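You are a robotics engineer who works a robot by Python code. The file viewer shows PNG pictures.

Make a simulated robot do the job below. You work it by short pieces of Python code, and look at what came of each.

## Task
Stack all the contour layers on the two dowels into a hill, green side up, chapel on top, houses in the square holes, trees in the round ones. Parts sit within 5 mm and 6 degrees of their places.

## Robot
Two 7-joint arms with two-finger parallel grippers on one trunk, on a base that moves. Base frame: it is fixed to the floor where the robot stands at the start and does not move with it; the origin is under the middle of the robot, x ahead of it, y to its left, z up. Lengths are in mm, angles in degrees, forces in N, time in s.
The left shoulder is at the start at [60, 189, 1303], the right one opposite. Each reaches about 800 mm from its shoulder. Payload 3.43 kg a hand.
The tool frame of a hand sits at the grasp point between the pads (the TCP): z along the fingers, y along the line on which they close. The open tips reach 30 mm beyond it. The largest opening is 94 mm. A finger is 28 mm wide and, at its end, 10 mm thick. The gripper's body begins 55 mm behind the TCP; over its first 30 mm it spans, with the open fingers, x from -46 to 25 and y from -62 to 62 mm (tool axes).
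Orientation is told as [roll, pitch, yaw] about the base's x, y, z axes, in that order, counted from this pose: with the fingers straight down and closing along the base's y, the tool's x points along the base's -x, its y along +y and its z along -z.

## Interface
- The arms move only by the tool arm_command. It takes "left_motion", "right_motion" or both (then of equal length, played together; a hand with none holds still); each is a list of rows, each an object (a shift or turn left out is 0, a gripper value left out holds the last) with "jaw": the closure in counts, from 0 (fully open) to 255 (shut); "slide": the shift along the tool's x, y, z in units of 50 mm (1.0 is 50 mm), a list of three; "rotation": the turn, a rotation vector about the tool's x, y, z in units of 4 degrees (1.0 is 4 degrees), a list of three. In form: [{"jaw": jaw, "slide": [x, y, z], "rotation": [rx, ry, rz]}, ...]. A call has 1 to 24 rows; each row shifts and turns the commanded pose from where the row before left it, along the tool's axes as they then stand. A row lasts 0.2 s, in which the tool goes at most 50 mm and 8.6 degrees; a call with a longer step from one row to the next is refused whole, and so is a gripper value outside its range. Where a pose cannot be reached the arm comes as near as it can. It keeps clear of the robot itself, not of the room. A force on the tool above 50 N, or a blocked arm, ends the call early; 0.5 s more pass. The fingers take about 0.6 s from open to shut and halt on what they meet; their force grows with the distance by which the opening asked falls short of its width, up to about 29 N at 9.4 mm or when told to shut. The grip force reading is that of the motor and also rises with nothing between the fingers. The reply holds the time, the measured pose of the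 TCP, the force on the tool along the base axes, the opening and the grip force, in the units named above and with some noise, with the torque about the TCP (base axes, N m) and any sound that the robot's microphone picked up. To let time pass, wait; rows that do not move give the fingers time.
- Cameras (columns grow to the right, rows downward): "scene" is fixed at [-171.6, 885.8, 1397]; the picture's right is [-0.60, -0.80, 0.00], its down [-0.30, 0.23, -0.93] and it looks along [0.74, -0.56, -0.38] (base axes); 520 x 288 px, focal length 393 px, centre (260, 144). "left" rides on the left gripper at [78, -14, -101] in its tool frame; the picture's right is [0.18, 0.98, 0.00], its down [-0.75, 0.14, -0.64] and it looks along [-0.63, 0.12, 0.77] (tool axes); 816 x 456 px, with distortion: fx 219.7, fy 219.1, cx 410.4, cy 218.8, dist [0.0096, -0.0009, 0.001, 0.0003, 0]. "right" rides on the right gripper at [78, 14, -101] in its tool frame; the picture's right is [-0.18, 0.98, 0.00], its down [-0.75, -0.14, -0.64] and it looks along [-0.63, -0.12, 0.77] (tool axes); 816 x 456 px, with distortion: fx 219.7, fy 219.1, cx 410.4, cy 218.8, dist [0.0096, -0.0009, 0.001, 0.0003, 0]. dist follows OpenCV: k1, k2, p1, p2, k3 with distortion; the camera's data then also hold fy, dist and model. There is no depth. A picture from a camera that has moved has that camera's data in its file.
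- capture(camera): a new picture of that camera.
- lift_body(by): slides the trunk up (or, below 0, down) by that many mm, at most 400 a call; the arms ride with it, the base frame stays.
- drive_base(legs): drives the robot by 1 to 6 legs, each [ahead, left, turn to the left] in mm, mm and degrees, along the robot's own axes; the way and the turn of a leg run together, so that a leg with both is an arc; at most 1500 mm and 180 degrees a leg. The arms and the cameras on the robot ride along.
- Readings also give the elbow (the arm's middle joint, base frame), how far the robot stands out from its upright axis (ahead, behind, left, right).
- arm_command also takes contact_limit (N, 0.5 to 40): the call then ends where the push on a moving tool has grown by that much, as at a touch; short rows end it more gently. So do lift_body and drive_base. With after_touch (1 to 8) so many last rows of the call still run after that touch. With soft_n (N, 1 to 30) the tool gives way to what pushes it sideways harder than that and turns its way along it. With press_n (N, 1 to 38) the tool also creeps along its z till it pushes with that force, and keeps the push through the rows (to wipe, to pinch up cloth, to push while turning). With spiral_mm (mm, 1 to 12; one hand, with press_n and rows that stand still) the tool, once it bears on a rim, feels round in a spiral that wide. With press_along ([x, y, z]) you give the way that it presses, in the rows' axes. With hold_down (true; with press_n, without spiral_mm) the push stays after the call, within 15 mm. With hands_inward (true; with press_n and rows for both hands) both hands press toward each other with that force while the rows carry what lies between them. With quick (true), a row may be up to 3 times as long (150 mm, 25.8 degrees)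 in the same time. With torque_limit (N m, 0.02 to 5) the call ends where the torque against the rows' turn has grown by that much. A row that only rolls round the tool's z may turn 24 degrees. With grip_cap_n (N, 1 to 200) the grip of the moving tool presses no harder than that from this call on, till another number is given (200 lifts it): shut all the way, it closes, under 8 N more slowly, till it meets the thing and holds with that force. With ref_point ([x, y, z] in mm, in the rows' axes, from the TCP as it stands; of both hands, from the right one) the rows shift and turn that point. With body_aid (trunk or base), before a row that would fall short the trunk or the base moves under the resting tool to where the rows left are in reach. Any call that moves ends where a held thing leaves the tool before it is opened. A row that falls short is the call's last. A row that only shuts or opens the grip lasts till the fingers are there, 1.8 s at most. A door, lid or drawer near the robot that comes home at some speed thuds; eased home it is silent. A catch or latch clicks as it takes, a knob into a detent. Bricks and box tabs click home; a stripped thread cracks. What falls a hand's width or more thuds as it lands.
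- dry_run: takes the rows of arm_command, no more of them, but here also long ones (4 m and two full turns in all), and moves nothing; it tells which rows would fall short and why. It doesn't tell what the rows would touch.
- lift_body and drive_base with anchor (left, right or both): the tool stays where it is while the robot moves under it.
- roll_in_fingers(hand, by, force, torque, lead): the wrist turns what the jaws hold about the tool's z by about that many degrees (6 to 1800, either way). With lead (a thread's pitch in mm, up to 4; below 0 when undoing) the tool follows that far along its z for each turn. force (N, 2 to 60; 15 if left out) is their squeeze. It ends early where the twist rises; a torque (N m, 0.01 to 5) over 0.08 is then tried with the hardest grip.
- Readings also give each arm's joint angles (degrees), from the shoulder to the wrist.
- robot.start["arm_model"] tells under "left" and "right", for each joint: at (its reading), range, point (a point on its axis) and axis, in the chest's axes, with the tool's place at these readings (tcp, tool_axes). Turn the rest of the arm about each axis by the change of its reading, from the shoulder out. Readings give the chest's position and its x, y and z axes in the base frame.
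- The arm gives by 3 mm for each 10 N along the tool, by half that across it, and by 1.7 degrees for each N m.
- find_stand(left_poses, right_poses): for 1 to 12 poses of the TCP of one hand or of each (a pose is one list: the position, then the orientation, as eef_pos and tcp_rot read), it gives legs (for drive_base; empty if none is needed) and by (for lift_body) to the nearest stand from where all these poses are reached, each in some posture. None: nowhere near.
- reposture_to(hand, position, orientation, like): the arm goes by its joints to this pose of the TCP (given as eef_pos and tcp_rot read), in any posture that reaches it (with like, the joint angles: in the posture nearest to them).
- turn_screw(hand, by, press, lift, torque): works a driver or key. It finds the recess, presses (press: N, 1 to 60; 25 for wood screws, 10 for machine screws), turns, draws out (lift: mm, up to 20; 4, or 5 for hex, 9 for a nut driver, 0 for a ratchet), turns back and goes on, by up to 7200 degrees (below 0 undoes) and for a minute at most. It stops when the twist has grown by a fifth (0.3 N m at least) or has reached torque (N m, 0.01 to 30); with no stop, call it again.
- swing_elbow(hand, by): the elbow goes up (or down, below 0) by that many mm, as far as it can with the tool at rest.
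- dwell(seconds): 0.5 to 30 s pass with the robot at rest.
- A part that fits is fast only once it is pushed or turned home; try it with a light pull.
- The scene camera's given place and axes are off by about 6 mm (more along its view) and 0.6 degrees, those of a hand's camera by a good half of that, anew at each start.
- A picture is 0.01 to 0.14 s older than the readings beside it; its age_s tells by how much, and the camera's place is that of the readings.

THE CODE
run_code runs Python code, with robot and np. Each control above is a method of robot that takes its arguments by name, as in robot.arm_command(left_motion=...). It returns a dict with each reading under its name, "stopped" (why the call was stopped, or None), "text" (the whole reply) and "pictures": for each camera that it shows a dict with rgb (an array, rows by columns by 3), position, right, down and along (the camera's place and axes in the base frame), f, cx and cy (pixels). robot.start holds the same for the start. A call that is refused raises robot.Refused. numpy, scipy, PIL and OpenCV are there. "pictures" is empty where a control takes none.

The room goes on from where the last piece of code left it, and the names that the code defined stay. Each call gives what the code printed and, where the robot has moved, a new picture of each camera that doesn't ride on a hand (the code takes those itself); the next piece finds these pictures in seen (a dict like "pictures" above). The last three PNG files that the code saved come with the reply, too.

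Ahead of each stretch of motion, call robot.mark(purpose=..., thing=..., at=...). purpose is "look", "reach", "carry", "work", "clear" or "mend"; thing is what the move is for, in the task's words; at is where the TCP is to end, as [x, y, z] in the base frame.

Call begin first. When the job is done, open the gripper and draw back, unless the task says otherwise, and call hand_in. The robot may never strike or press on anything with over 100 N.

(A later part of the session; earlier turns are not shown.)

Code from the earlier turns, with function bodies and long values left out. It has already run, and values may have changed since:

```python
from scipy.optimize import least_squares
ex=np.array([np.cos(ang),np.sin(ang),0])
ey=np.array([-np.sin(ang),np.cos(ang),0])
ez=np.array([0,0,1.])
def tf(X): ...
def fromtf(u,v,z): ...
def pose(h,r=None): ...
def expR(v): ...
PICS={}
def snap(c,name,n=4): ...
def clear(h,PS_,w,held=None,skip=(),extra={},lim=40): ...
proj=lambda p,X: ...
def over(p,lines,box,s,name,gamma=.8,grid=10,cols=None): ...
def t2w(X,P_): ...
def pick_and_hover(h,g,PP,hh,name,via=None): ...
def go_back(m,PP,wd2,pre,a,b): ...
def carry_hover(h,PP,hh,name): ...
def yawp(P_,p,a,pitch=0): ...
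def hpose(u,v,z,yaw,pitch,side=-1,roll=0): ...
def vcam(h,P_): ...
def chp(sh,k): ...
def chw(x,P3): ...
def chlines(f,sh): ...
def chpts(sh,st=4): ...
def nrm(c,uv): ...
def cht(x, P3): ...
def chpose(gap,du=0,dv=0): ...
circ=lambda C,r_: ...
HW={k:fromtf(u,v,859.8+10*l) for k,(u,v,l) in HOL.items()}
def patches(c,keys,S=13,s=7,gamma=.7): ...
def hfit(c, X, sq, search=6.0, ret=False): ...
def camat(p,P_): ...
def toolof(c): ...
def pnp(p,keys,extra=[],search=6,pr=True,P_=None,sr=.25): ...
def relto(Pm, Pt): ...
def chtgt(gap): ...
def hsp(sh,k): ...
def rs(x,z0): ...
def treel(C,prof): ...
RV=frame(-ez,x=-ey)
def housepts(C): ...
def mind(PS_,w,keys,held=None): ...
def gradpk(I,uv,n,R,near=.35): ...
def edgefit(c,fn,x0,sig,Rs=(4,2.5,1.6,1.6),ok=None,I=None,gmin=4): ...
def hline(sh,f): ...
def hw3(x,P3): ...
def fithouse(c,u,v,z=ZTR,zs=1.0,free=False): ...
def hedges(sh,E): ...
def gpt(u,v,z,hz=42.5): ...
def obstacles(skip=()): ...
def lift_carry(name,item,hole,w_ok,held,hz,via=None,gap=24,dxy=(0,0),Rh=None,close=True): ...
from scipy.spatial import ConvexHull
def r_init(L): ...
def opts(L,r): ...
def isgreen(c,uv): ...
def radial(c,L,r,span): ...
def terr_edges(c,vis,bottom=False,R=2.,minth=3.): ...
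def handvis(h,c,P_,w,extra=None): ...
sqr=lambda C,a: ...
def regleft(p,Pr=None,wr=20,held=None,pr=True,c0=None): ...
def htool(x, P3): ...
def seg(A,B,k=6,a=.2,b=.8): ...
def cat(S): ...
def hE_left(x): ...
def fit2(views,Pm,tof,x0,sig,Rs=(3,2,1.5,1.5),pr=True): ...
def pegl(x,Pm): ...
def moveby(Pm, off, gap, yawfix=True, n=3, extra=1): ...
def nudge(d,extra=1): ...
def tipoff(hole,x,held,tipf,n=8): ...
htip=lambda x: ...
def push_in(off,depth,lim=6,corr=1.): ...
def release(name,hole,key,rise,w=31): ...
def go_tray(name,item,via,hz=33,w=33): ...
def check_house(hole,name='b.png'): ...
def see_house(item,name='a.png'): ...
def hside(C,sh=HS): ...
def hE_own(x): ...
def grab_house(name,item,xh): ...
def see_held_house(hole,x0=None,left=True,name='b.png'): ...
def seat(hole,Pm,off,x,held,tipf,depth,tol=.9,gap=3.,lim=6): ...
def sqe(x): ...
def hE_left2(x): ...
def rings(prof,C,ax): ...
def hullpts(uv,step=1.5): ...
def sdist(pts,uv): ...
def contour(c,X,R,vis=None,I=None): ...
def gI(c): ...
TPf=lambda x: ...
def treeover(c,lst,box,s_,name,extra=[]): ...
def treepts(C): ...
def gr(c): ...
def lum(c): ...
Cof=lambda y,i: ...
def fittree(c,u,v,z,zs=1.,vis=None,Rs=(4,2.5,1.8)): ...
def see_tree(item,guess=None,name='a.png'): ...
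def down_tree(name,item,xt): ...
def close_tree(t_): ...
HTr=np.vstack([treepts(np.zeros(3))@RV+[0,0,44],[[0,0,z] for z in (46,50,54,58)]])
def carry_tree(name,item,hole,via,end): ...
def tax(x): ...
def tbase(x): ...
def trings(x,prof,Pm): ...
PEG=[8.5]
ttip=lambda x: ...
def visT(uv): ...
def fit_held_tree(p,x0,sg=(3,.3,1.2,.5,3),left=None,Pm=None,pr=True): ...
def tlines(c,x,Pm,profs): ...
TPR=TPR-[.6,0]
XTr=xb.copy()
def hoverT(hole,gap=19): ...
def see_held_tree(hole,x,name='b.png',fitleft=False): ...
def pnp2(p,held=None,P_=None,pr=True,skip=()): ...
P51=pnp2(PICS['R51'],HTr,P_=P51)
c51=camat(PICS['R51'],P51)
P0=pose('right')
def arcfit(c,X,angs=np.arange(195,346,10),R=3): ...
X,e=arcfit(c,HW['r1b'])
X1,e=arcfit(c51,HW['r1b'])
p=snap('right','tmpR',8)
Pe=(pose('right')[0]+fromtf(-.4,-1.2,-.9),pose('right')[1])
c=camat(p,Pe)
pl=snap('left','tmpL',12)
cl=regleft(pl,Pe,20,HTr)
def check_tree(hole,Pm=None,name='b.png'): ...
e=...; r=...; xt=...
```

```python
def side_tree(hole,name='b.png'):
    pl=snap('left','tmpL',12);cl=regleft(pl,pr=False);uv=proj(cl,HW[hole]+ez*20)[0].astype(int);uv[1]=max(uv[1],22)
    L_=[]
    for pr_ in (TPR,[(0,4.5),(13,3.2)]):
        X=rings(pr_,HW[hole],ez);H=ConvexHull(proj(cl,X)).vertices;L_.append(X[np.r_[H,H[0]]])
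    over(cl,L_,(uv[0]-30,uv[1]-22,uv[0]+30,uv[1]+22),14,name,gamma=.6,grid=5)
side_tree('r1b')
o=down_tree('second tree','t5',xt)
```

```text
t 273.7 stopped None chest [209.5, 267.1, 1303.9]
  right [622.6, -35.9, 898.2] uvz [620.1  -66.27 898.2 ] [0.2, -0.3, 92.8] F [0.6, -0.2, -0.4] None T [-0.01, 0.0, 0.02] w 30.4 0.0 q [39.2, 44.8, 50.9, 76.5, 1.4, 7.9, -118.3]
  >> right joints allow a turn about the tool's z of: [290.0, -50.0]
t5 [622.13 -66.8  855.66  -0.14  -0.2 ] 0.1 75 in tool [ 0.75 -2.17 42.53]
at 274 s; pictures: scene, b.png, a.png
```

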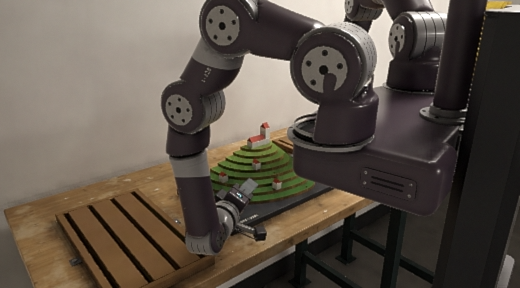

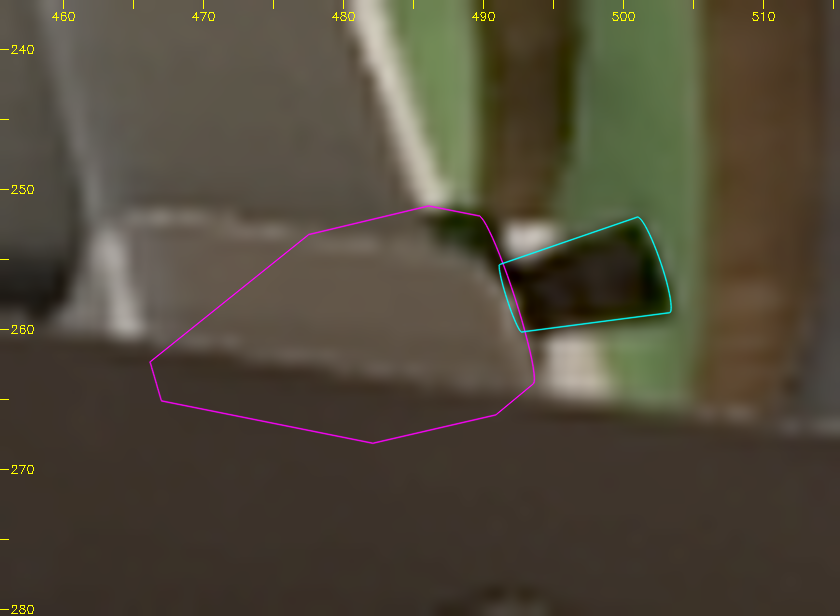

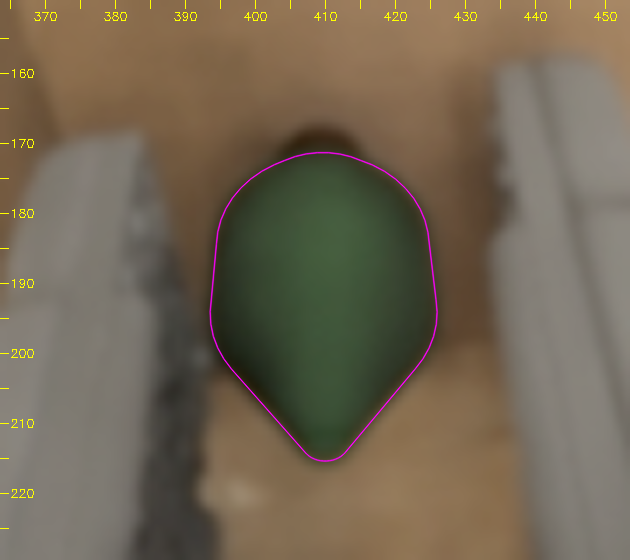

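```python
def tree_to_hover(name,item,hole,via,t_):
    if not close_tree(t_):return None
    r=carry_tree(name,item,hole,via,hoverT(hole,17))
    if not r or r['stopped']:return None
    x=fit_held_tree(PICS['grasp'],[t_[0],-.42,t_[2],0,0]);x=x+np.array([-.55,-.15,.9,0,0])
    Pm,off,a=see_held_tree(hole,x)
    return x,Pm,off,a
OFFS=fromtf(.3,-.8,-1.)
res_=tree_to_hover('second tree','t5','r5',[(634,-10,975),(688,130,1018),(742,250,1008)],o[2])
```

```text
t 274.3 stopped None chest [209.4, 267.1, 1304.0]
  right [625.3, -35.6, 897.7] uvz [622.81 -66.1  897.7 ] [0.1, -0.1, 92.5] F [-1.3, -0.3, -0.1] None T [-0.04, -0.01, 0.0] w 19.4 29.1 q [38.8, 44.9, 50.8, 76.4, 0.6, 7.9, -116.9]
  >> right joints allow a turn about the tool's z of: [290.0, -50.0]
15 every row is in reach
clear hand 26.3 held [19. 28. 51. 63. 66. 55. 47. 41. 36. 28. 27. 24. 16. 12.] left arm 159.1
t 278.4 stopped None chest [208.1, 268.2, 1305.8]
  right [740.5, 316.4, 979.1] uvz [755.07 279.85 979.1 ] [-0.3, 0.0, 93.1] F [0.4, 0.2, -0.4] None T [0.01, -0.01, -0.01] w 19.4 29.1 q [-11.7, 52.8, 31.1, 60.0, -0.4, 35.7, -65.9]
  >> right joints allow a turn about the tool's z of: [230.0, -100.0]
tree in hand [ 1.16 -0.08 41.59  0.22 -1.33] tip [ 0.4  -0.2  50.58] [(35, 0.04, 0.08), (10, -0.07, 0.07)]
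pnp2 299 edge med 0.13 shift [ 0.48 -0.95 -1.12] rot [-0.22  0.01  0.01] sd [0.11 0.1  0.16] {'r2': [-0.1, -0.1]}
hole seen at [-0.08  0.15] 43 0.9 3.1
left reg 321 [ 0.46 -0.27  1.15  0.07  0.04  0.  ] med 0.11 sil [-0.3 -0.1 -0.1 -0.   0.1]
tip - hole [-1.29  0.16 16.7 ]
at 278 s; pictures: scene, b.png
```

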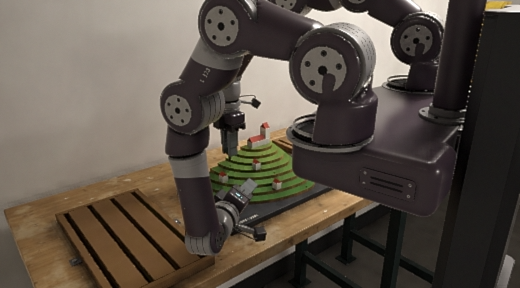

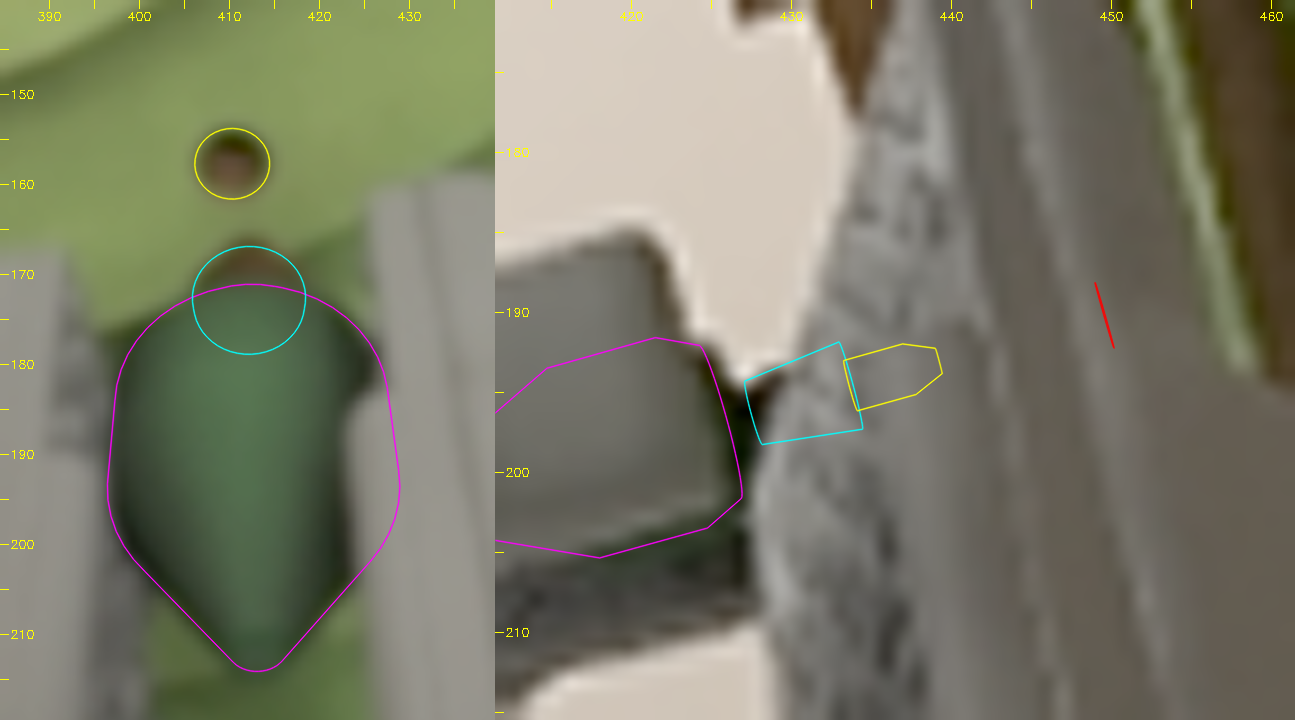

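```python
def seat_tree(hole,res_):
    x,Pm,off,a=res_;HW[hole]=a['X'] if np.linalg.norm(a['X']-HW[hole])<1.5 else HW[hole];off=tf(t2w(ttip(x),Pm)-HW[hole])[0]
    o=seat(hole,Pm,off,x,HTr,ttip,9.5,tol=1.3)
    if not o:return None
    Pm,off,p=o;c=camat(p,Pm)
    over(c,tlines(c,x,Pm,[TPR,[(0,4.5),(1,4.4)]])+[circ(HW[hole],4.5)],(385,150,440,222),9,'a.png',grid=5,gamma=.6);return off
off=seat_tree('r5',res_)
```

```text
t 279.3 stopped None chest [208.2, 268.3, 1305.8]
  right [741.6, 315.2, 963.8] uvz [756.11 278.6  963.8 ] [0.1, -0.3, 92.6] F [0.6, -0.1, 0.0] None T [-0.01, 0.02, 0.0] w 19.4 28.9 q [-11.4, 55.6, 30.6, 58.0, 0.4, 35.7, -66.4]
  >> right joints allow a turn about the tool's z of: [230.0, -100.0]
pnp2 296 edge med 0.13 shift [ 1.38 -0.36  0.46] rot [-0.26  0.06 -0.  ] sd [0.09 0.08 0.12] {'r2': [-0.1, -0.1]}
tip - hole [ 0.32 -0.41  2.98] tilt/yaw [ 0.04  0.18 -0.2 ]
t 280.6 stopped None chest [208.1, 268.1, 1305.8]
  right [742.3, 316.0, 953.3] uvz [756.85 279.36 953.3 ] [0.1, -0.2, 92.6] F [1.6, -2.6, 2.6] None T [-0.13, -0.07, -0.01] w 19.4 28.8 q [-11.5, 57.5, 30.5, 57.0, 0.3, 35.0, -66.2]
  >> right joints allow a turn about the tool's z of: [230.0, -100.0]
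pnp2 284 edge med 0.12 shift [-0.07 -0.84 -0.2 ] rot [-0.22  0.11  0.03] sd [0.09 0.07 0.1 ] {'r2': [-0.1, -0.1]}
tip - hole [-0.44 -0.18 -8.18] tilt/yaw [-0.02  0.22 -0.17]
at 281 s; pictures: scene, a.png
```

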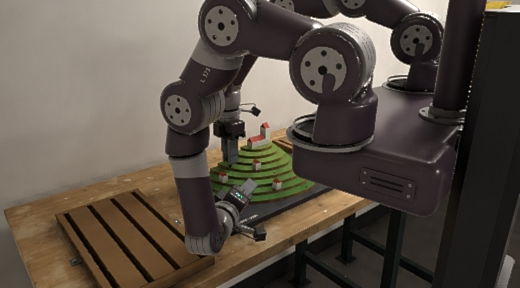

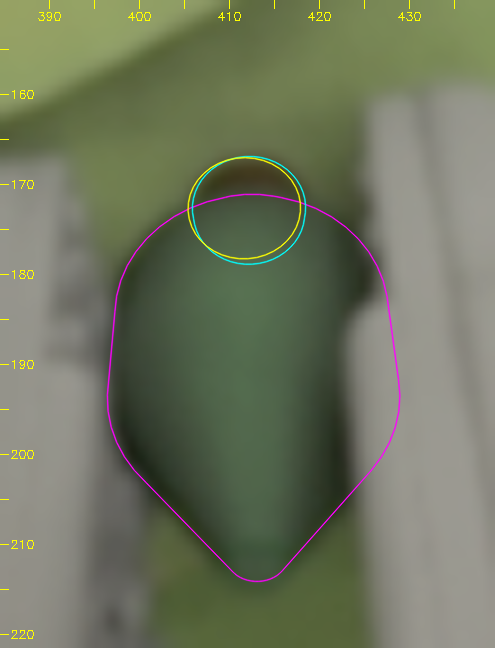

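```python
r=release('second tree','r5','t5',42,w=33)
if not r['stopped']:
    check_tree('r5')
    r=go_tray('third tree','t2',[(738,240,1003),(675,120,998),(570,-78,965)],hz=36,w=37)
    if r and not r['stopped']:
        xt,e,t_=see_tree('t2')
        if e<.25:o=down_tree('third tree','t2',xt)
```

```text
t 281.9 stopped None chest [207.6, 268.0, 1305.7]
  right [739.9, 317.0, 993.5] uvz [754.5  280.48 993.5 ] [-0.1, -0.1, 92.6] F [-0.1, 0.4, -0.3] None T [-0.04, 0.03, -0.01] w 33.7 0.2 q [-11.7, 50.6, 30.9, 61.3, 0.1, 37.0, -65.9]
  >> right joints allow a turn about the tool's z of: [230.0, -100.0]
pnp2 304 edge med 0.13 shift [ 0.33 -1.4  -0.1 ] rot [-0.09  0.11  0.03] sd [0.12 0.11 0.22] {'r2': [-0.1, -0.1]}
tree - hole [-1.06 -3.49  5.76 -0.93 -0.23] 63
clear [15. 13. 21. 23. 33. 39. 43. 53. 63. 80. 89. 60. 30. 17. 14.] 162
t 285.9 stopped None chest [206.8, 266.8, 1301.2]
  right [572.4, -88.2, 936.4] uvz [ 567.41 -116.06  936.4 ] [0.2, -0.1, 92.6] F [-0.5, -0.5, -0.2] None T [0.03, -0.03, 0.03] w 36.6 0.1 q [51.4, 34.1, 53.4, 84.7, 0.6, 8.0, -129.5]
  >> right joints allow a turn about the tool's z of: [300.0, -200.0]
t2 [ 567.09 -115.99  855.18   -0.16   -0.02] 0.06 63 in tool [ 0.07  0.04 81.22]
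t 287.1 stopped None chest [206.9, 266.7, 1301.2]
  right [570.6, -89.1, 898.1] uvz [ 565.57 -116.87  898.1 ] [0.0, -0.1, 93.2] F [-0.6, -0.6, 0.2] None T [-0.01, 0.01, -0.01] w 29.7 0.0 q [51.5, 41.6, 54.0, 79.3, 0.3, 5.0, -129.8]
  >> right joints allow a turn about the tool's z of: [360.0, -200.0]
t2 [ 565.82 -117.    855.92    0.27   -0.08] 0.1 80 in tool [ 0.21 -0.25 42.18]
at 287 s; pictures: scene, b.png, a.png
```

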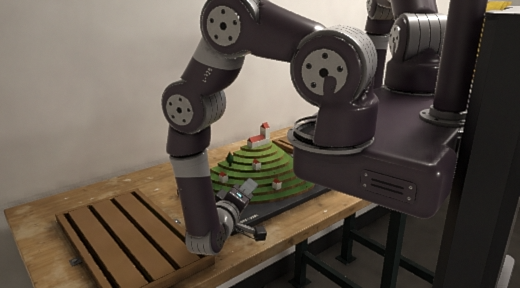

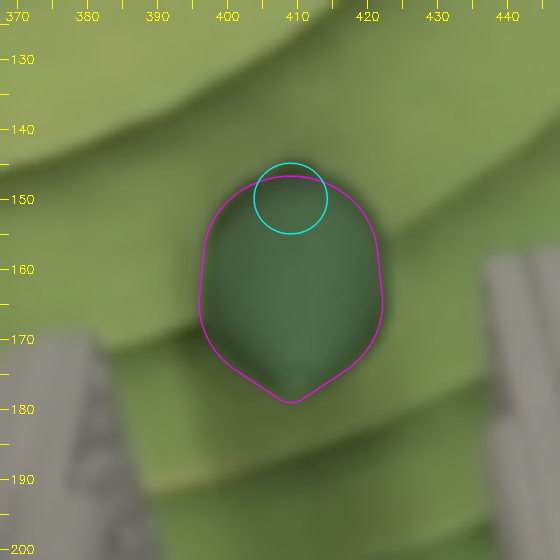

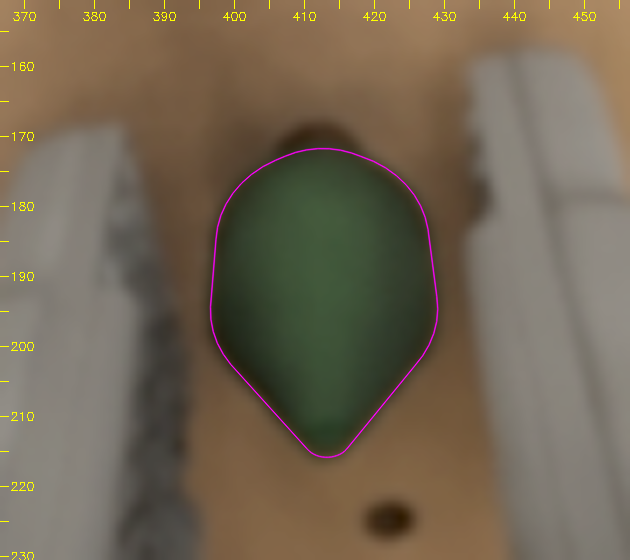

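```python
res_=tree_to_hover('third tree','t2','r2',[(578,-55,972),(622,170,992),(634,262,980)],o[2])
```

```text
t 288.1 stopped None chest [206.9, 266.7, 1301.2]
  right [570.6, -89.6, 898.1] uvz [ 565.54 -117.37  898.1 ] [0.1, -0.1, 93.2] F [0.5, 0.0, 0.7] None T [0.0, 0.04, 0.02] w 19.5 29.5 q [51.6, 41.7, 53.9, 79.2, 0.0, 5.3, -129.6]
  >> right joints allow a turn about the tool's z of: [360.0, -200.0]
16 every row is in reach
clear hand 24.0 held [18. 28. 45. 61. 73. 62. 63. 49. 41. 39. 37. 24. 26. 18. 13.] left arm 44.7
t 292.3 stopped None chest [207.5, 268.7, 1301.6]
  right [624.3, 324.9, 949.4] uvz [639.43 294.02 949.4 ] [0.1, 0.2, 92.6] F [-0.1, 0.1, 0.4] None T [0.0, 0.01, -0.02] w 19.5 29.1 q [-20.8, 39.8, 46.0, 75.8, -0.4, 18.4, -56.3]
  >> right joints allow a turn about the tool's z of: [220.0, -110.0]
tree in hand [ 0.38 -0.07 41.7   0.33 -1.18] tip [-0.3  -0.26 50.69] [(34, 0.03, 0.09), (11, -0.04, 0.07)]
pnp2 301 edge med 0.18 shift [-0.55 -0.74 -1.72] rot [-0.08  0.03  0.04] sd [0.27 0.38 0.08] 
hole seen at [0.   0.21] 44 1.0 3.18
left reg 318 [ 0.56 -0.41  1.33  0.07  0.02  0.01] med 0.12 sil [-0.2  0.  -0.  -0.   0.1]
tip - hole [ 2.5   0.22 16.28]
at 292 s; pictures: scene, b.png
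```

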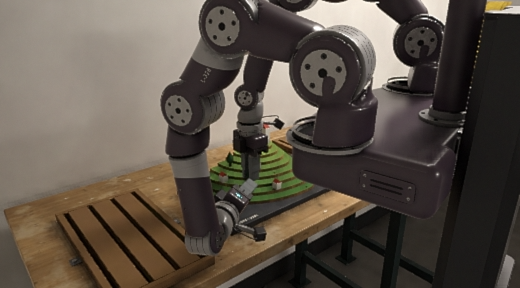

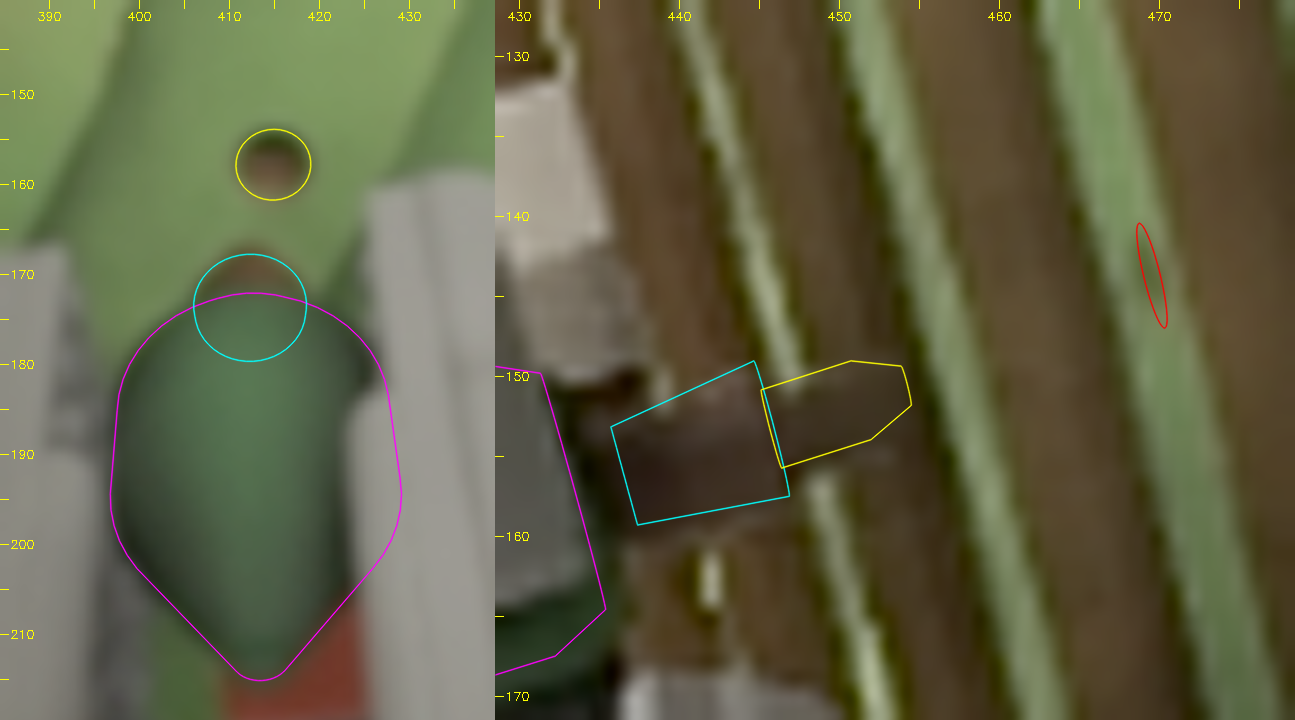

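```python
ttip=lambda x:(tbase(x)-tax(x)*PEG[0]+np.array([-.6,-.1,0]))[None]
off=seat_tree('r2',res_)
```

```text
t 293.2 stopped None chest [207.7, 268.7, 1301.6]
  right [620.9, 324.7, 934.3] uvz [636.02 293.98 934.3 ] [-0.3, -0.1, 92.6] F [-0.3, 0.2, -1.0] None T [0.01, 0.01, 0.01] w 19.5 29.4 q [-20.9, 41.7, 46.7, 74.9, -0.2, 16.4, -56.4]
  >> right joints allow a turn about the tool's z of: [220.0, -110.0]
pnp2 249 edge med 0.18 shift [-0.62 -1.79 -0.62] rot [-0.16  0.33  0.07] sd [0.27 0.39 0.08] 
tip - hole [-0.78 -0.26  2.28] tilt/yaw [-0.05  0.04 -0.13]
t 294.5 stopped None chest [207.5, 268.6, 1301.6]
  right [620.8, 324.4, 922.8] uvz [635.91 293.69 922.8 ] [-0.3, 0.0, 92.5] F [1.5, -2.5, 1.2] None T [-0.12, -0.07, -0.01] w 19.5 28.6 q [-21.0, 44.0, 46.5, 73.2, -0.3, 16.0, -56.1]
  >> right joints allow a turn about the tool's z of: [220.0, -110.0]
pnp2 234 edge med 0.19 shift [ 0.65 -0.75  0.05] rot [0.   0.31 0.1 ] sd [0.27 0.38 0.08] 
tip - hole [ 0.4   0.53 -8.54] tilt/yaw [ 0.01  0.01 -0.2 ]
at 295 s; pictures: scene, a.png
```

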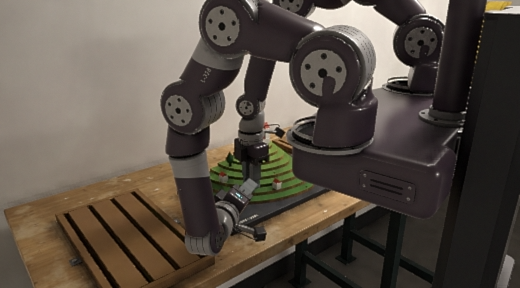

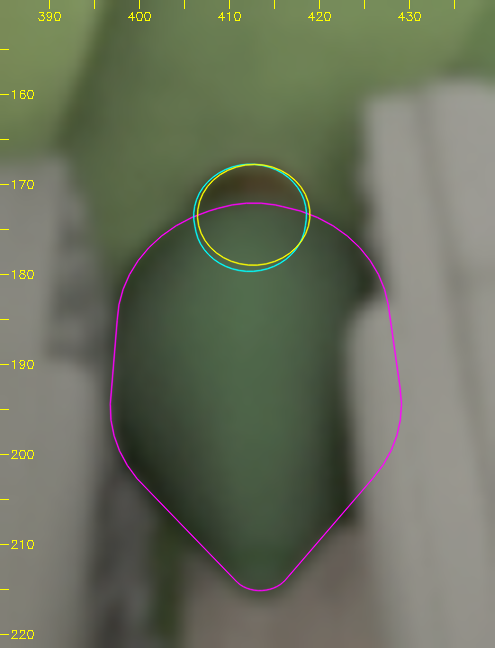

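```python
r=release('third tree','r2','t2',42,w=33)
if not r['stopped']:
    PICS['chkr2']=snap('right','chkr2',6)
    r=go_tray('fourth tree','t6',[(634,255,980),(626,120,982),(620,-78,965)],hz=36,w=37)
    if r and not r['stopped']:
        side_tree('r2');xt,e,t_=see_tree('t6')
        if e<.25:o=down_tree('fourth tree','t6',xt)
```

```text
t 295.8 stopped None chest [208.1, 268.3, 1300.9]
  right [621.8, 324.4, 964.1] uvz [636.9  293.64 964.1 ] [-0.2, 0.0, 92.8] F [0.0, 0.1, -0.3] None T [-0.03, 0.01, 0.01] w 33.7 0.0 q [-20.9, 36.8, 46.1, 78.1, -0.6, 18.8, -56.2]
  >> right joints allow a turn about the tool's z of: [220.0, -110.0]
clear [17. 19. 27. 27. 42. 43. 45. 51. 66. 83. 65. 33. 17. 14.] 56
t 298.9 stopped None chest [208.3, 266.0, 1301.6]
  right [625.7, -86.0, 935.1] uvz [ 620.75 -116.46  935.1 ] [-0.2, -0.2, 92.8] F [0.4, 1.1, 0.8] None T [0.01, -0.03, -0.01] w 36.0 0.0 q [46.2, 40.0, 47.9, 77.9, 1.2, 14.1, -125.1]
  >> right joints allow a turn about the tool's z of: [290.0, -40.0]
t6 [ 622.24 -116.87  856.22    0.04   -0.21] 0.08 64 in tool [ 0.68 -1.21 78.88]
t 300.9 stopped None chest [208.4, 265.9, 1301.6]
  right [624.7, -85.2, 898.2] uvz [ 619.79 -115.61  898.2 ] [0.3, 0.1, 92.7] F [0.2, 0.2, -0.5] None T [-0.01, 0.0, 0.01] w 30.0 0.0 q [45.9, 47.0, 47.8, 73.1, -1.2, 12.1, -122.5]
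  >> right joints allow a turn about the tool's z of: [290.0, -50.0]
t6 [ 621.74 -116.83  855.29   -0.1     0.11] 0.09 75 in tool [ 1.14 -2.18 42.9 ]
at 301 s; pictures: scene, b.png, a.png
```

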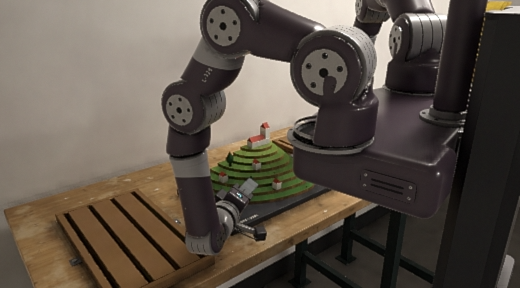

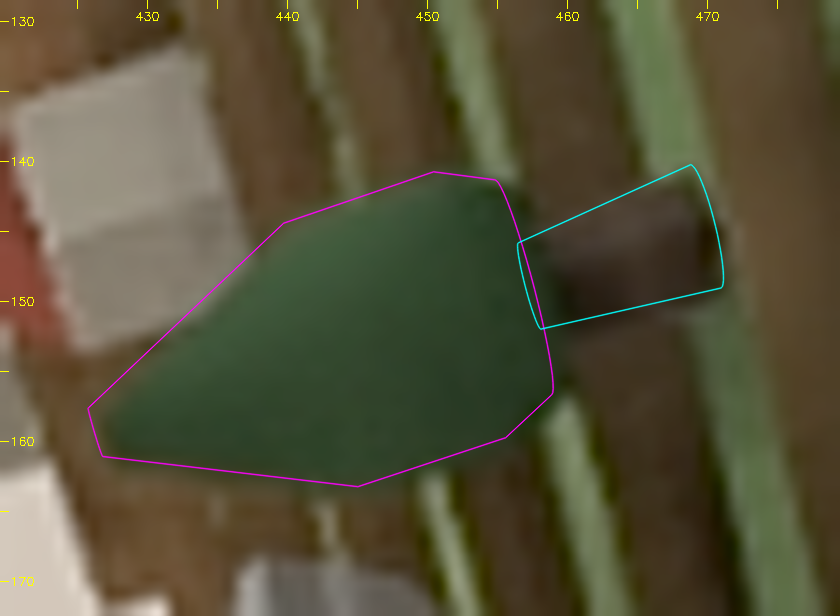

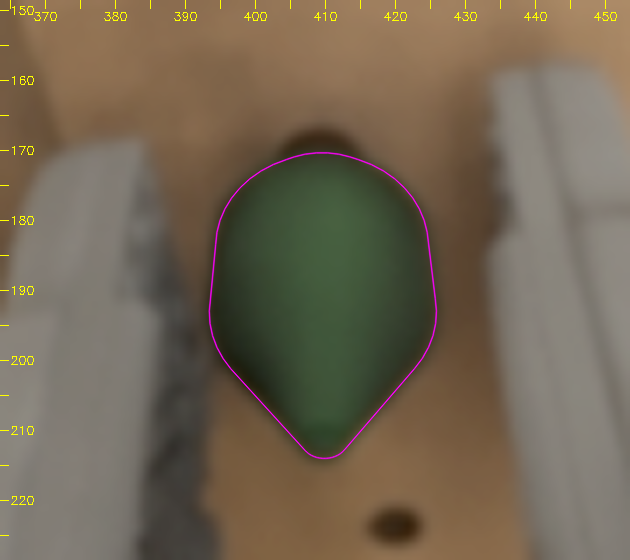

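```python
clear('right',[(HW['r7']+ez*42.5,RV)],31,lim=30)
res_=tree_to_hover('fourth tree','t6','r7',[(630,-58,975),(692,118,1020),(720,164,1018)],o[2])
```

```text
right {('dowels', 'hand'): (17.3, 0.0, 'f2'), ('chapel', 'hand'): (9.4, 0.0, 'f2'), ('hill6', 'hand'): (22.5, 0.0, 'f1'), ('hill7', 'hand'): (12.5, 0.0, 'f2'), ('hill8', 'hand'): (2.5, 0.0, 'f2')}
t 301.9 stopped None chest [208.5, 265.8, 1301.6]
  right [626.7, -85.0, 896.3] uvz [ 621.8  -115.51  896.3 ] [0.4, 0.1, 92.8] F [-0.3, 0.0, 0.2] None T [0.02, 0.0, 0.01] w 19.7 28.8 q [45.6, 47.5, 47.5, 72.6, -1.3, 12.5, -122.0]
  >> right joints allow a turn about the tool's z of: [290.0, -50.0]
14 every row is in reach
clear hand 20.5 held [18. 26. 49. 62. 68. 75. 69. 55. 48. 41. 28. 17. 12.] left arm 193.2
t 305.7 stopped None chest [209.2, 267.7, 1301.8]
  right [719.9, 212.8, 1002.2] uvz [ 729.44  177.38 1002.2 ] [-0.1, -0.1, 92.8] F [-0.4, 0.3, 0.2] None T [0.0, -0.01, -0.03] w 19.7 28.7 q [-0.3, 38.1, 38.8, 74.6, 0.1, 28.3, -77.5]
  >> right joints allow a turn about the tool's z of: [250.0, -90.0]
tree in hand [ 1.62 -0.12 41.03  0.49 -1.31] tip [ 0.27 -0.5  50.02] [(35, 0.04, 0.09), (10, -0.08, 0.07)]
pnp2 435 edge med 0.12 shift [ 0.97 -0.15 -1.82] rot [-0.12  0.11  0.02] sd [0.07 0.07 0.14] {'r1': [0.1, -0.2], 'r3': [0.1, -0.1], 'r4': [0.2, -0.0]}
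hole seen at [0.25 0.05] 42 0.6 3.04
left reg 309 [-0.09  0.05  1.22  0.06 -0.03 -0.04] med 0.13 sil [-0.3 -0.1  0.  -0.   0.1]
tip - hole [ 0.86 -0.31 19.66]
at 306 s; pictures: scene, b.png
```

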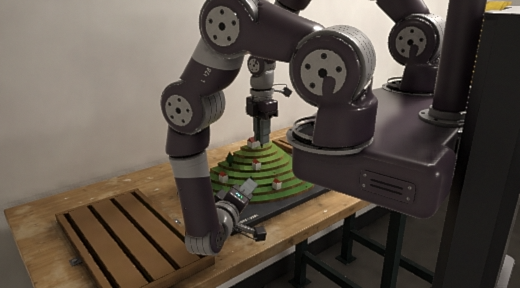

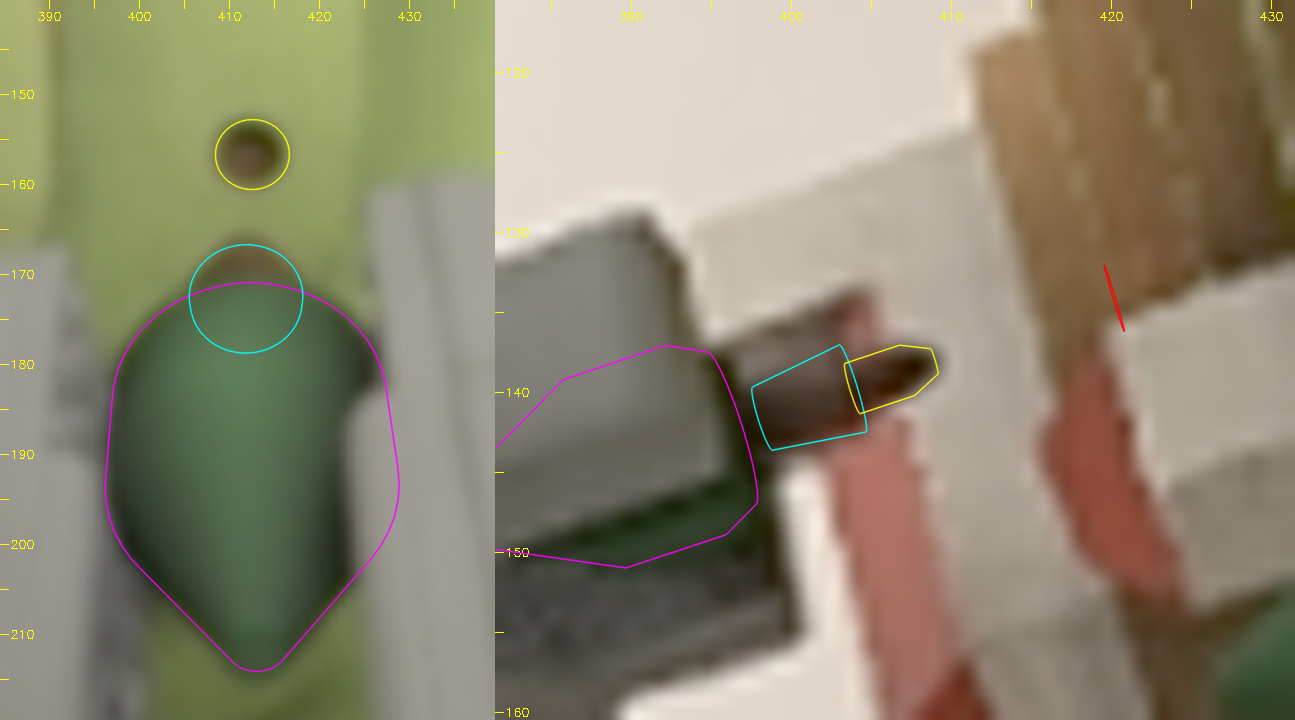

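```python
off=seat_tree('r7',res_)
```

```text
t 306.7 stopped None chest [209.2, 267.6, 1301.8]
  right [719.7, 213.3, 983.8] uvz [729.26 177.89 983.8 ] [-0.1, -0.1, 92.8] F [-0.2, -0.3, 0.5] None T [-0.04, 0.04, 0.03] w 19.7 29.1 q [-0.4, 40.6, 39.2, 73.2, 0.0, 26.8, -77.3]
  >> right joints allow a turn about the tool's z of: [250.0, -90.0]
pnp2 447 edge med 0.13 shift [ 0.27 -0.44 -0.34] rot [-0.16  0.13 -0.  ] sd [0.06 0.06 0.11] {'r1': [0.2, -0.3], 'r3': [0.0, -0.0], 'r4': [0.2, -0.1]}
tip - hole [-0.28 -0.18  2.74] tilt/yaw [-0.06  0.04 -0.  ]
t 308.1 stopped None chest [209.2, 267.7, 1301.8]
  right [719.4, 213.6, 972.5] uvz [728.98 178.2  972.5 ] [-0.1, -0.1, 92.8] F [-0.1, 1.0, -0.3] None T [0.01, 0.0, 0.0] w 19.7 28.5 q [-0.3, 42.4, 39.4, 72.2, 0.0, 25.8, -77.4]
  >> right joints allow a turn about the tool's z of: [250.0, -90.0]
pnp2 443 edge med 0.14 shift [ 0.47 -1.08 -0.08] rot [-0.21  0.07  0.04] sd [0.05 0.05 0.09] {'r1': [0.2, -0.1], 'r3': [0.1, -0.0], 'r4': [0.2, -0.1]}
tip - hole [-0.31 -0.56 -8.3 ] tilt/yaw [-0.1  -0.03  0.04]
at 308 s; pictures: scene, a.png
```

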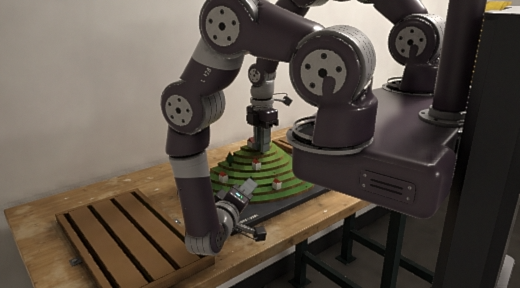

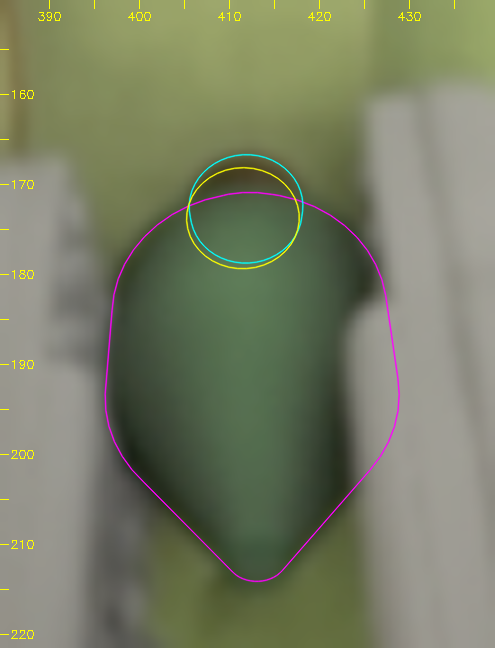

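```python
r=release('fourth tree','r7','t6',42,w=31)
if not r['stopped']:
    PICS['chkr7']=snap('right','chkr7',6)
    r=go_tray('fifth tree','t3',[(708,135,1020),(640,10,995),(570,-128,965)],hz=36,w=37)
    if r and not r['stopped']:
        side_tree('r7');xt,e,t_=see_tree('t3')
        if e<.25:o=down_tree('fifth tree','t3',xt)
```

```text
t 309.4 stopped None chest [207.6, 267.3, 1301.3]
  right [718.9, 213.2, 1014.4] uvz [ 728.46  177.83 1014.4 ] [-0.1, -0.1, 92.8] F [1.1, -0.3, 0.6] None T [-0.02, -0.01, 0.02] w 30.7 0.0 q [-0.4, 35.9, 38.6, 76.1, 0.0, 29.2, -77.3]
  >> right joints allow a turn about the tool's z of: [250.0, -90.0]
clear [16. 13. 22. 41. 62. 76. 91. 97. 95. 63. 32. 17. 14.] 203
t 312.8 stopped None chest [207.4, 266.8, 1300.7]
  right [575.2, -136.5, 932.3] uvz [ 567.85 -164.44  932.3 ] [0.0, 0.0, 92.8] F [-0.1, -0.2, -0.6] None T [-0.05, -0.01, -0.01] w 37.0 0.0 q [57.2, 39.7, 47.7, 80.7, -0.7, 11.8, -134.3]
  >> right joints allow a turn about the tool's z of: [300.0, -30.0]
t3 [ 566.86 -166.73  855.32    0.35   -0.51] 0.06 64 in tool [ 2.3   0.99 76.98]
t 314.0 stopped None chest [207.5, 266.8, 1300.7]
  right [573.3, -138.1, 900.6] uvz [ 565.87 -165.94  900.6 ] [-0.1, 0.1, 92.8] F [0.7, 0.0, 0.9] None T [0.02, -0.03, 0.02] w 29.5 0.0 q [57.7, 46.2, 47.8, 76.1, -0.8, 9.7, -134.7]
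  >> right joints allow a turn about the tool's z of: [310.0, -30.0]
t3 [ 566.54 -166.17  856.67   -0.12   -0.42] 0.11 79 in tool [ 0.15 -0.6  43.93]
at 314 s; pictures: scene, b.png, a.png
```

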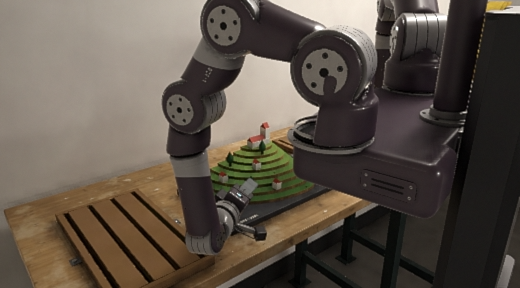

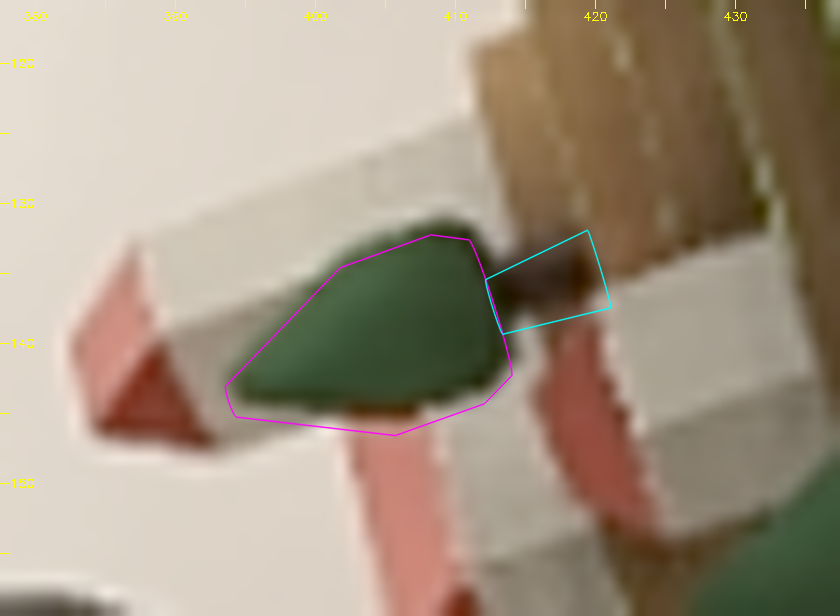

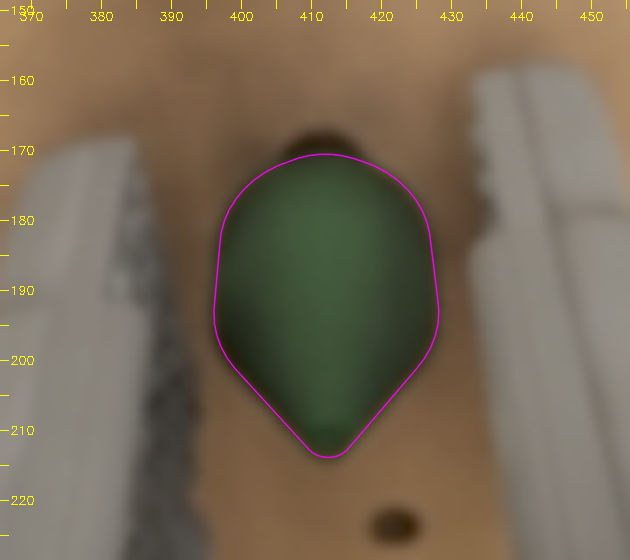

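```python
clear('right',[(HW['r4']+ez*42.5,RV)],33,lim=30)
res_=tree_to_hover('fifth tree','t3','r4',[(576,-105,972),(638,115,995),(649,172,990)],o[2])
```

```text
right {('hill3', 'hand'): (23.3, 0.0, 'f2'), ('hill4', 'hand'): (13.3, 0.0, 'f2'), ('hill5', 'hand'): (2.5, 0.0, 'f2'), ('hill6', 'hand'): (15.9, 0.0, 'f2'), ('ps2', 'hand'): (20.1, 0.0, 'f1'), ('ps5', 'hand'): (13.1, 0.0, 'f2')}
t 315.0 stopped None chest [207.5, 266.9, 1300.7]
  right [573.4, -138.5, 900.4] uvz [ 565.95 -166.35  900.4 ] [0.0, 0.0, 92.8] F [0.5, 0.4, -0.1] None T [0.01, -0.03, -0.01] w 19.8 28.6 q [57.8, 46.3, 47.6, 75.9, -0.9, 10.0, -134.6]
  >> right joints allow a turn about the tool's z of: [310.0, -30.0]
15 every row is in reach
clear hand 21.1 held [21. 30. 45. 61. 76. 80. 71. 69. 56. 43. 36. 28. 18. 13.] left arm 131.5
t 319.2 stopped None chest [208.1, 268.8, 1301.3]
  right [639.3, 227.3, 968.9] uvz [649.64 195.8  968.9 ] [0.0, 0.1, 92.8] F [-0.5, 0.5, -1.2] None T [-0.03, -0.03, -0.01] w 19.8 28.8 q [-6.1, 32.6, 47.6, 85.5, -0.6, 14.4, -71.0]
  >> right joints allow a turn about the tool's z of: [240.0, -100.0]
tree in hand [ 0.89 -0.13 42.55  0.32 -1.67] tip [-0.67 -0.41 51.53] [(34, 0.06, 0.09), (10, -0.07, 0.07)]
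pnp2 450 edge med 0.14 shift [ 0.58 -0.95 -0.72] rot [-0.23  0.24  0.06] sd [0.05 0.08 0.05] {'r1': [0.1, -0.2], 'r3': [0.2, 0.0]}
hole seen at [0.17 0.21] 45 1.2 3.11
left reg 303 [ 0.41  0.07  1.    0.01 -0.01  0.03] med 0.13 sil [-0.3 -0.   0.1  0. ]
tip - hole [-1.46  0.71 15.94]
at 319 s; pictures: scene, b.png
```

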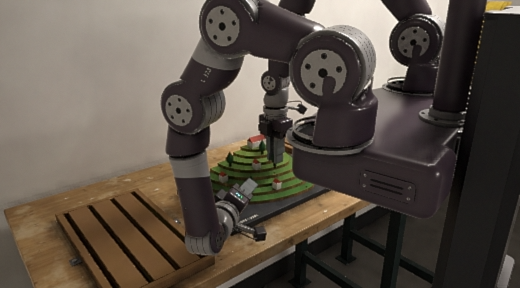

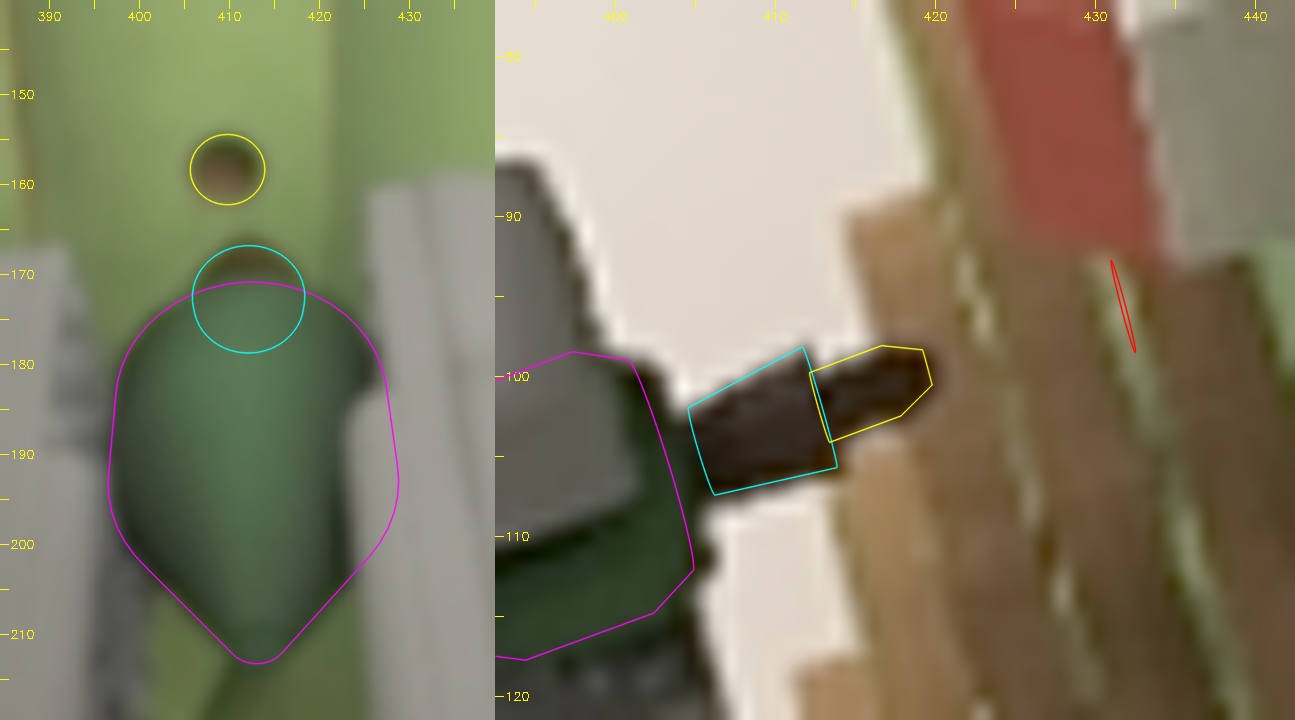

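```python
off=seat_tree('r4',res_)
```

```text
t 320.2 stopped None chest [208.1, 268.8, 1301.3]
  right [642.1, 225.6, 954.6] uvz [652.35 193.96 954.6 ] [-0.1, -0.1, 92.8] F [-0.6, 0.1, -0.8] None T [0.01, 0.01, 0.01] w 19.8 29.0 q [-5.5, 35.1, 48.0, 83.8, 0.5, 12.9, -72.7]
  >> right joints allow a turn about the tool's z of: [240.0, -100.0]
pnp2 466 edge med 0.14 shift [-0.11 -1.47 -0.64] rot [-0.09  0.11  0.05] sd [0.04 0.06 0.04] {'r1': [0.1, -0.1], 'r3': [0.2, -0.0]}
tip - hole [ 0.6  -1.55  1.73] tilt/yaw [0.02 0.02 0.05]
t 320.7 stopped None chest [208.1, 268.8, 1301.3]
  right [640.2, 226.0, 955.8] uvz [650.48 194.46 955.8 ] [-0.1, -0.1, 92.8] F [-0.6, -1.2, 0.3] None T [0.02, 0.0, 0.0] w 19.8 29.1 q [-5.8, 35.0, 48.0, 83.9, 0.3, 12.9, -72.2]
  >> right joints allow a turn about the tool's z of: [240.0, -100.0]
pnp2 468 edge med 0.15 shift [ 1.09 -0.19 -1.61] rot [-0.09  0.09  0.06] sd [0.04 0.06 0.04] {'r1': [0.1, -0.2], 'r3': [0.1, -0.0]}
tip - hole [-0.06  0.22  1.96] tilt/yaw [ 0.01 -0.    0.06]
t 322.5 stopped stopped in row 5 (right hand): the force on the tool changed by as much as was asked; the commanded pose now lies on the row's line, as far along as the tool got chest [208.0, 268.9, 1301.2]
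  right [642.0, 225.6, 946.5] uvz [652.25 193.97 946.5 ] [-0.1, -0.2, 92.8] F [0.0, -0.2, -0.1] None T [-0.02, 0.04, -0.01] w 19.8 29.1 q [-5.7, 37.0, 48.1, 82.5, 0.7, 12.3, -72.7]
  >> right joints allow a turn about the tool's z of: [240.0, -100.0]
  >> stopped in row 5 (right hand): the force on the tool changed by as much as was asked; the commanded pose now lies on the row's line, as far along as the tool got
pnp2 459 edge med 0.15 shift [-0.    0.03 -2.33] rot [-0.16  0.14  0.07] sd [0.04 0.05 0.04] {'r1': [0.1, -0.1], 'r3': [0.2, -0.0]}
tip - hole [ 0.59 -0.02 -8.06] tilt/yaw [0.04 0.05 0.07]
at 322 s; pictures: scene, a.png
```

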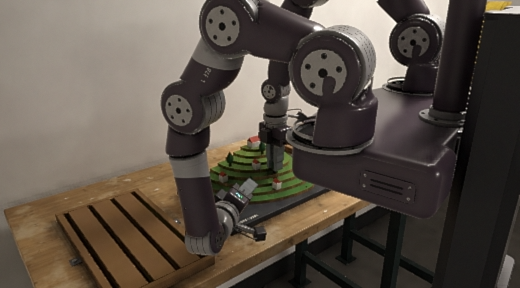

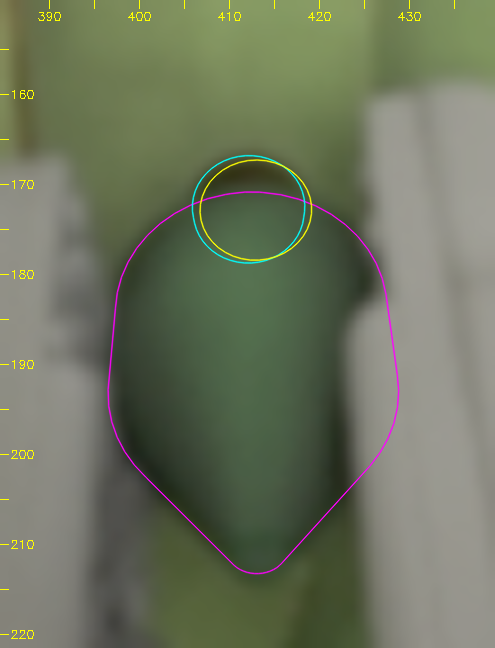

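```python
r=release('fifth tree','r4','t3',42,w=32)
if not r['stopped']:
    PICS['chkr4']=snap('right','chkr4',6)
    r=go_tray('sixth tree','t7',[(648,150,992),(636,10,982),(621,-128,963)],hz=36,w=37)
    if r and not r['stopped']:
        side_tree('r4');xt,e,t_=see_tree('t7')
        if e<.25:o=down_tree('sixth tree','t7',xt)
```

```text
t 323.6 stopped None chest [206.8, 267.7, 1300.1]
  right [640.1, 224.7, 987.1] uvz [650.31 193.16 987.1 ] [-0.3, -0.1, 92.8] F [0.4, -0.2, -0.4] None T [0.02, 0.0, -0.02] w 31.6 0.0 q [-5.6, 29.2, 47.0, 87.8, 0.4, 15.5, -72.5]
  >> right joints allow a turn about the tool's z of: [240.0, -100.0]
clear [18. 18. 30. 46. 51. 61. 79. 86. 82. 62. 31. 17. 14.] 142
t 326.9 stopped None chest [209.1, 266.9, 1301.0]
  right [628.4, -132.7, 934.0] uvz [ 621.17 -163.24  934.  ] [-0.1, 0.2, 92.8] F [0.8, -0.5, -1.0] None T [-0.03, 0.0, 0.0] w 36.8 0.0 q [51.7, 45.0, 42.9, 73.8, -0.2, 18.2, -129.2]
  >> right joints allow a turn about the tool's z of: [300.0, -40.0]
t7 [ 621.69 -166.38  856.05    0.07   -0.21] 0.07 64 in tool [ 2.87 -0.39 77.96]
t 328.0 stopped None chest [209.2, 266.8, 1301.0]
  right [628.5, -137.7, 897.1] uvz [ 621.02 -168.24  897.1 ] [-0.1, -0.3, 92.8] F [0.4, 0.3, -1.3] None T [0.01, 0.01, -0.01] w 29.7 0.2 q [52.4, 52.3, 42.0, 68.6, 1.5, 17.2, -131.5]
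  >> right joints allow a turn about the tool's z of: [300.0, -40.0]
t7 [ 621.19 -167.71  854.93   -0.19   -0.  ] 0.12 80 in tool [-0.31 -0.09 42.17]
at 328 s; pictures: scene, b.png, a.png
```

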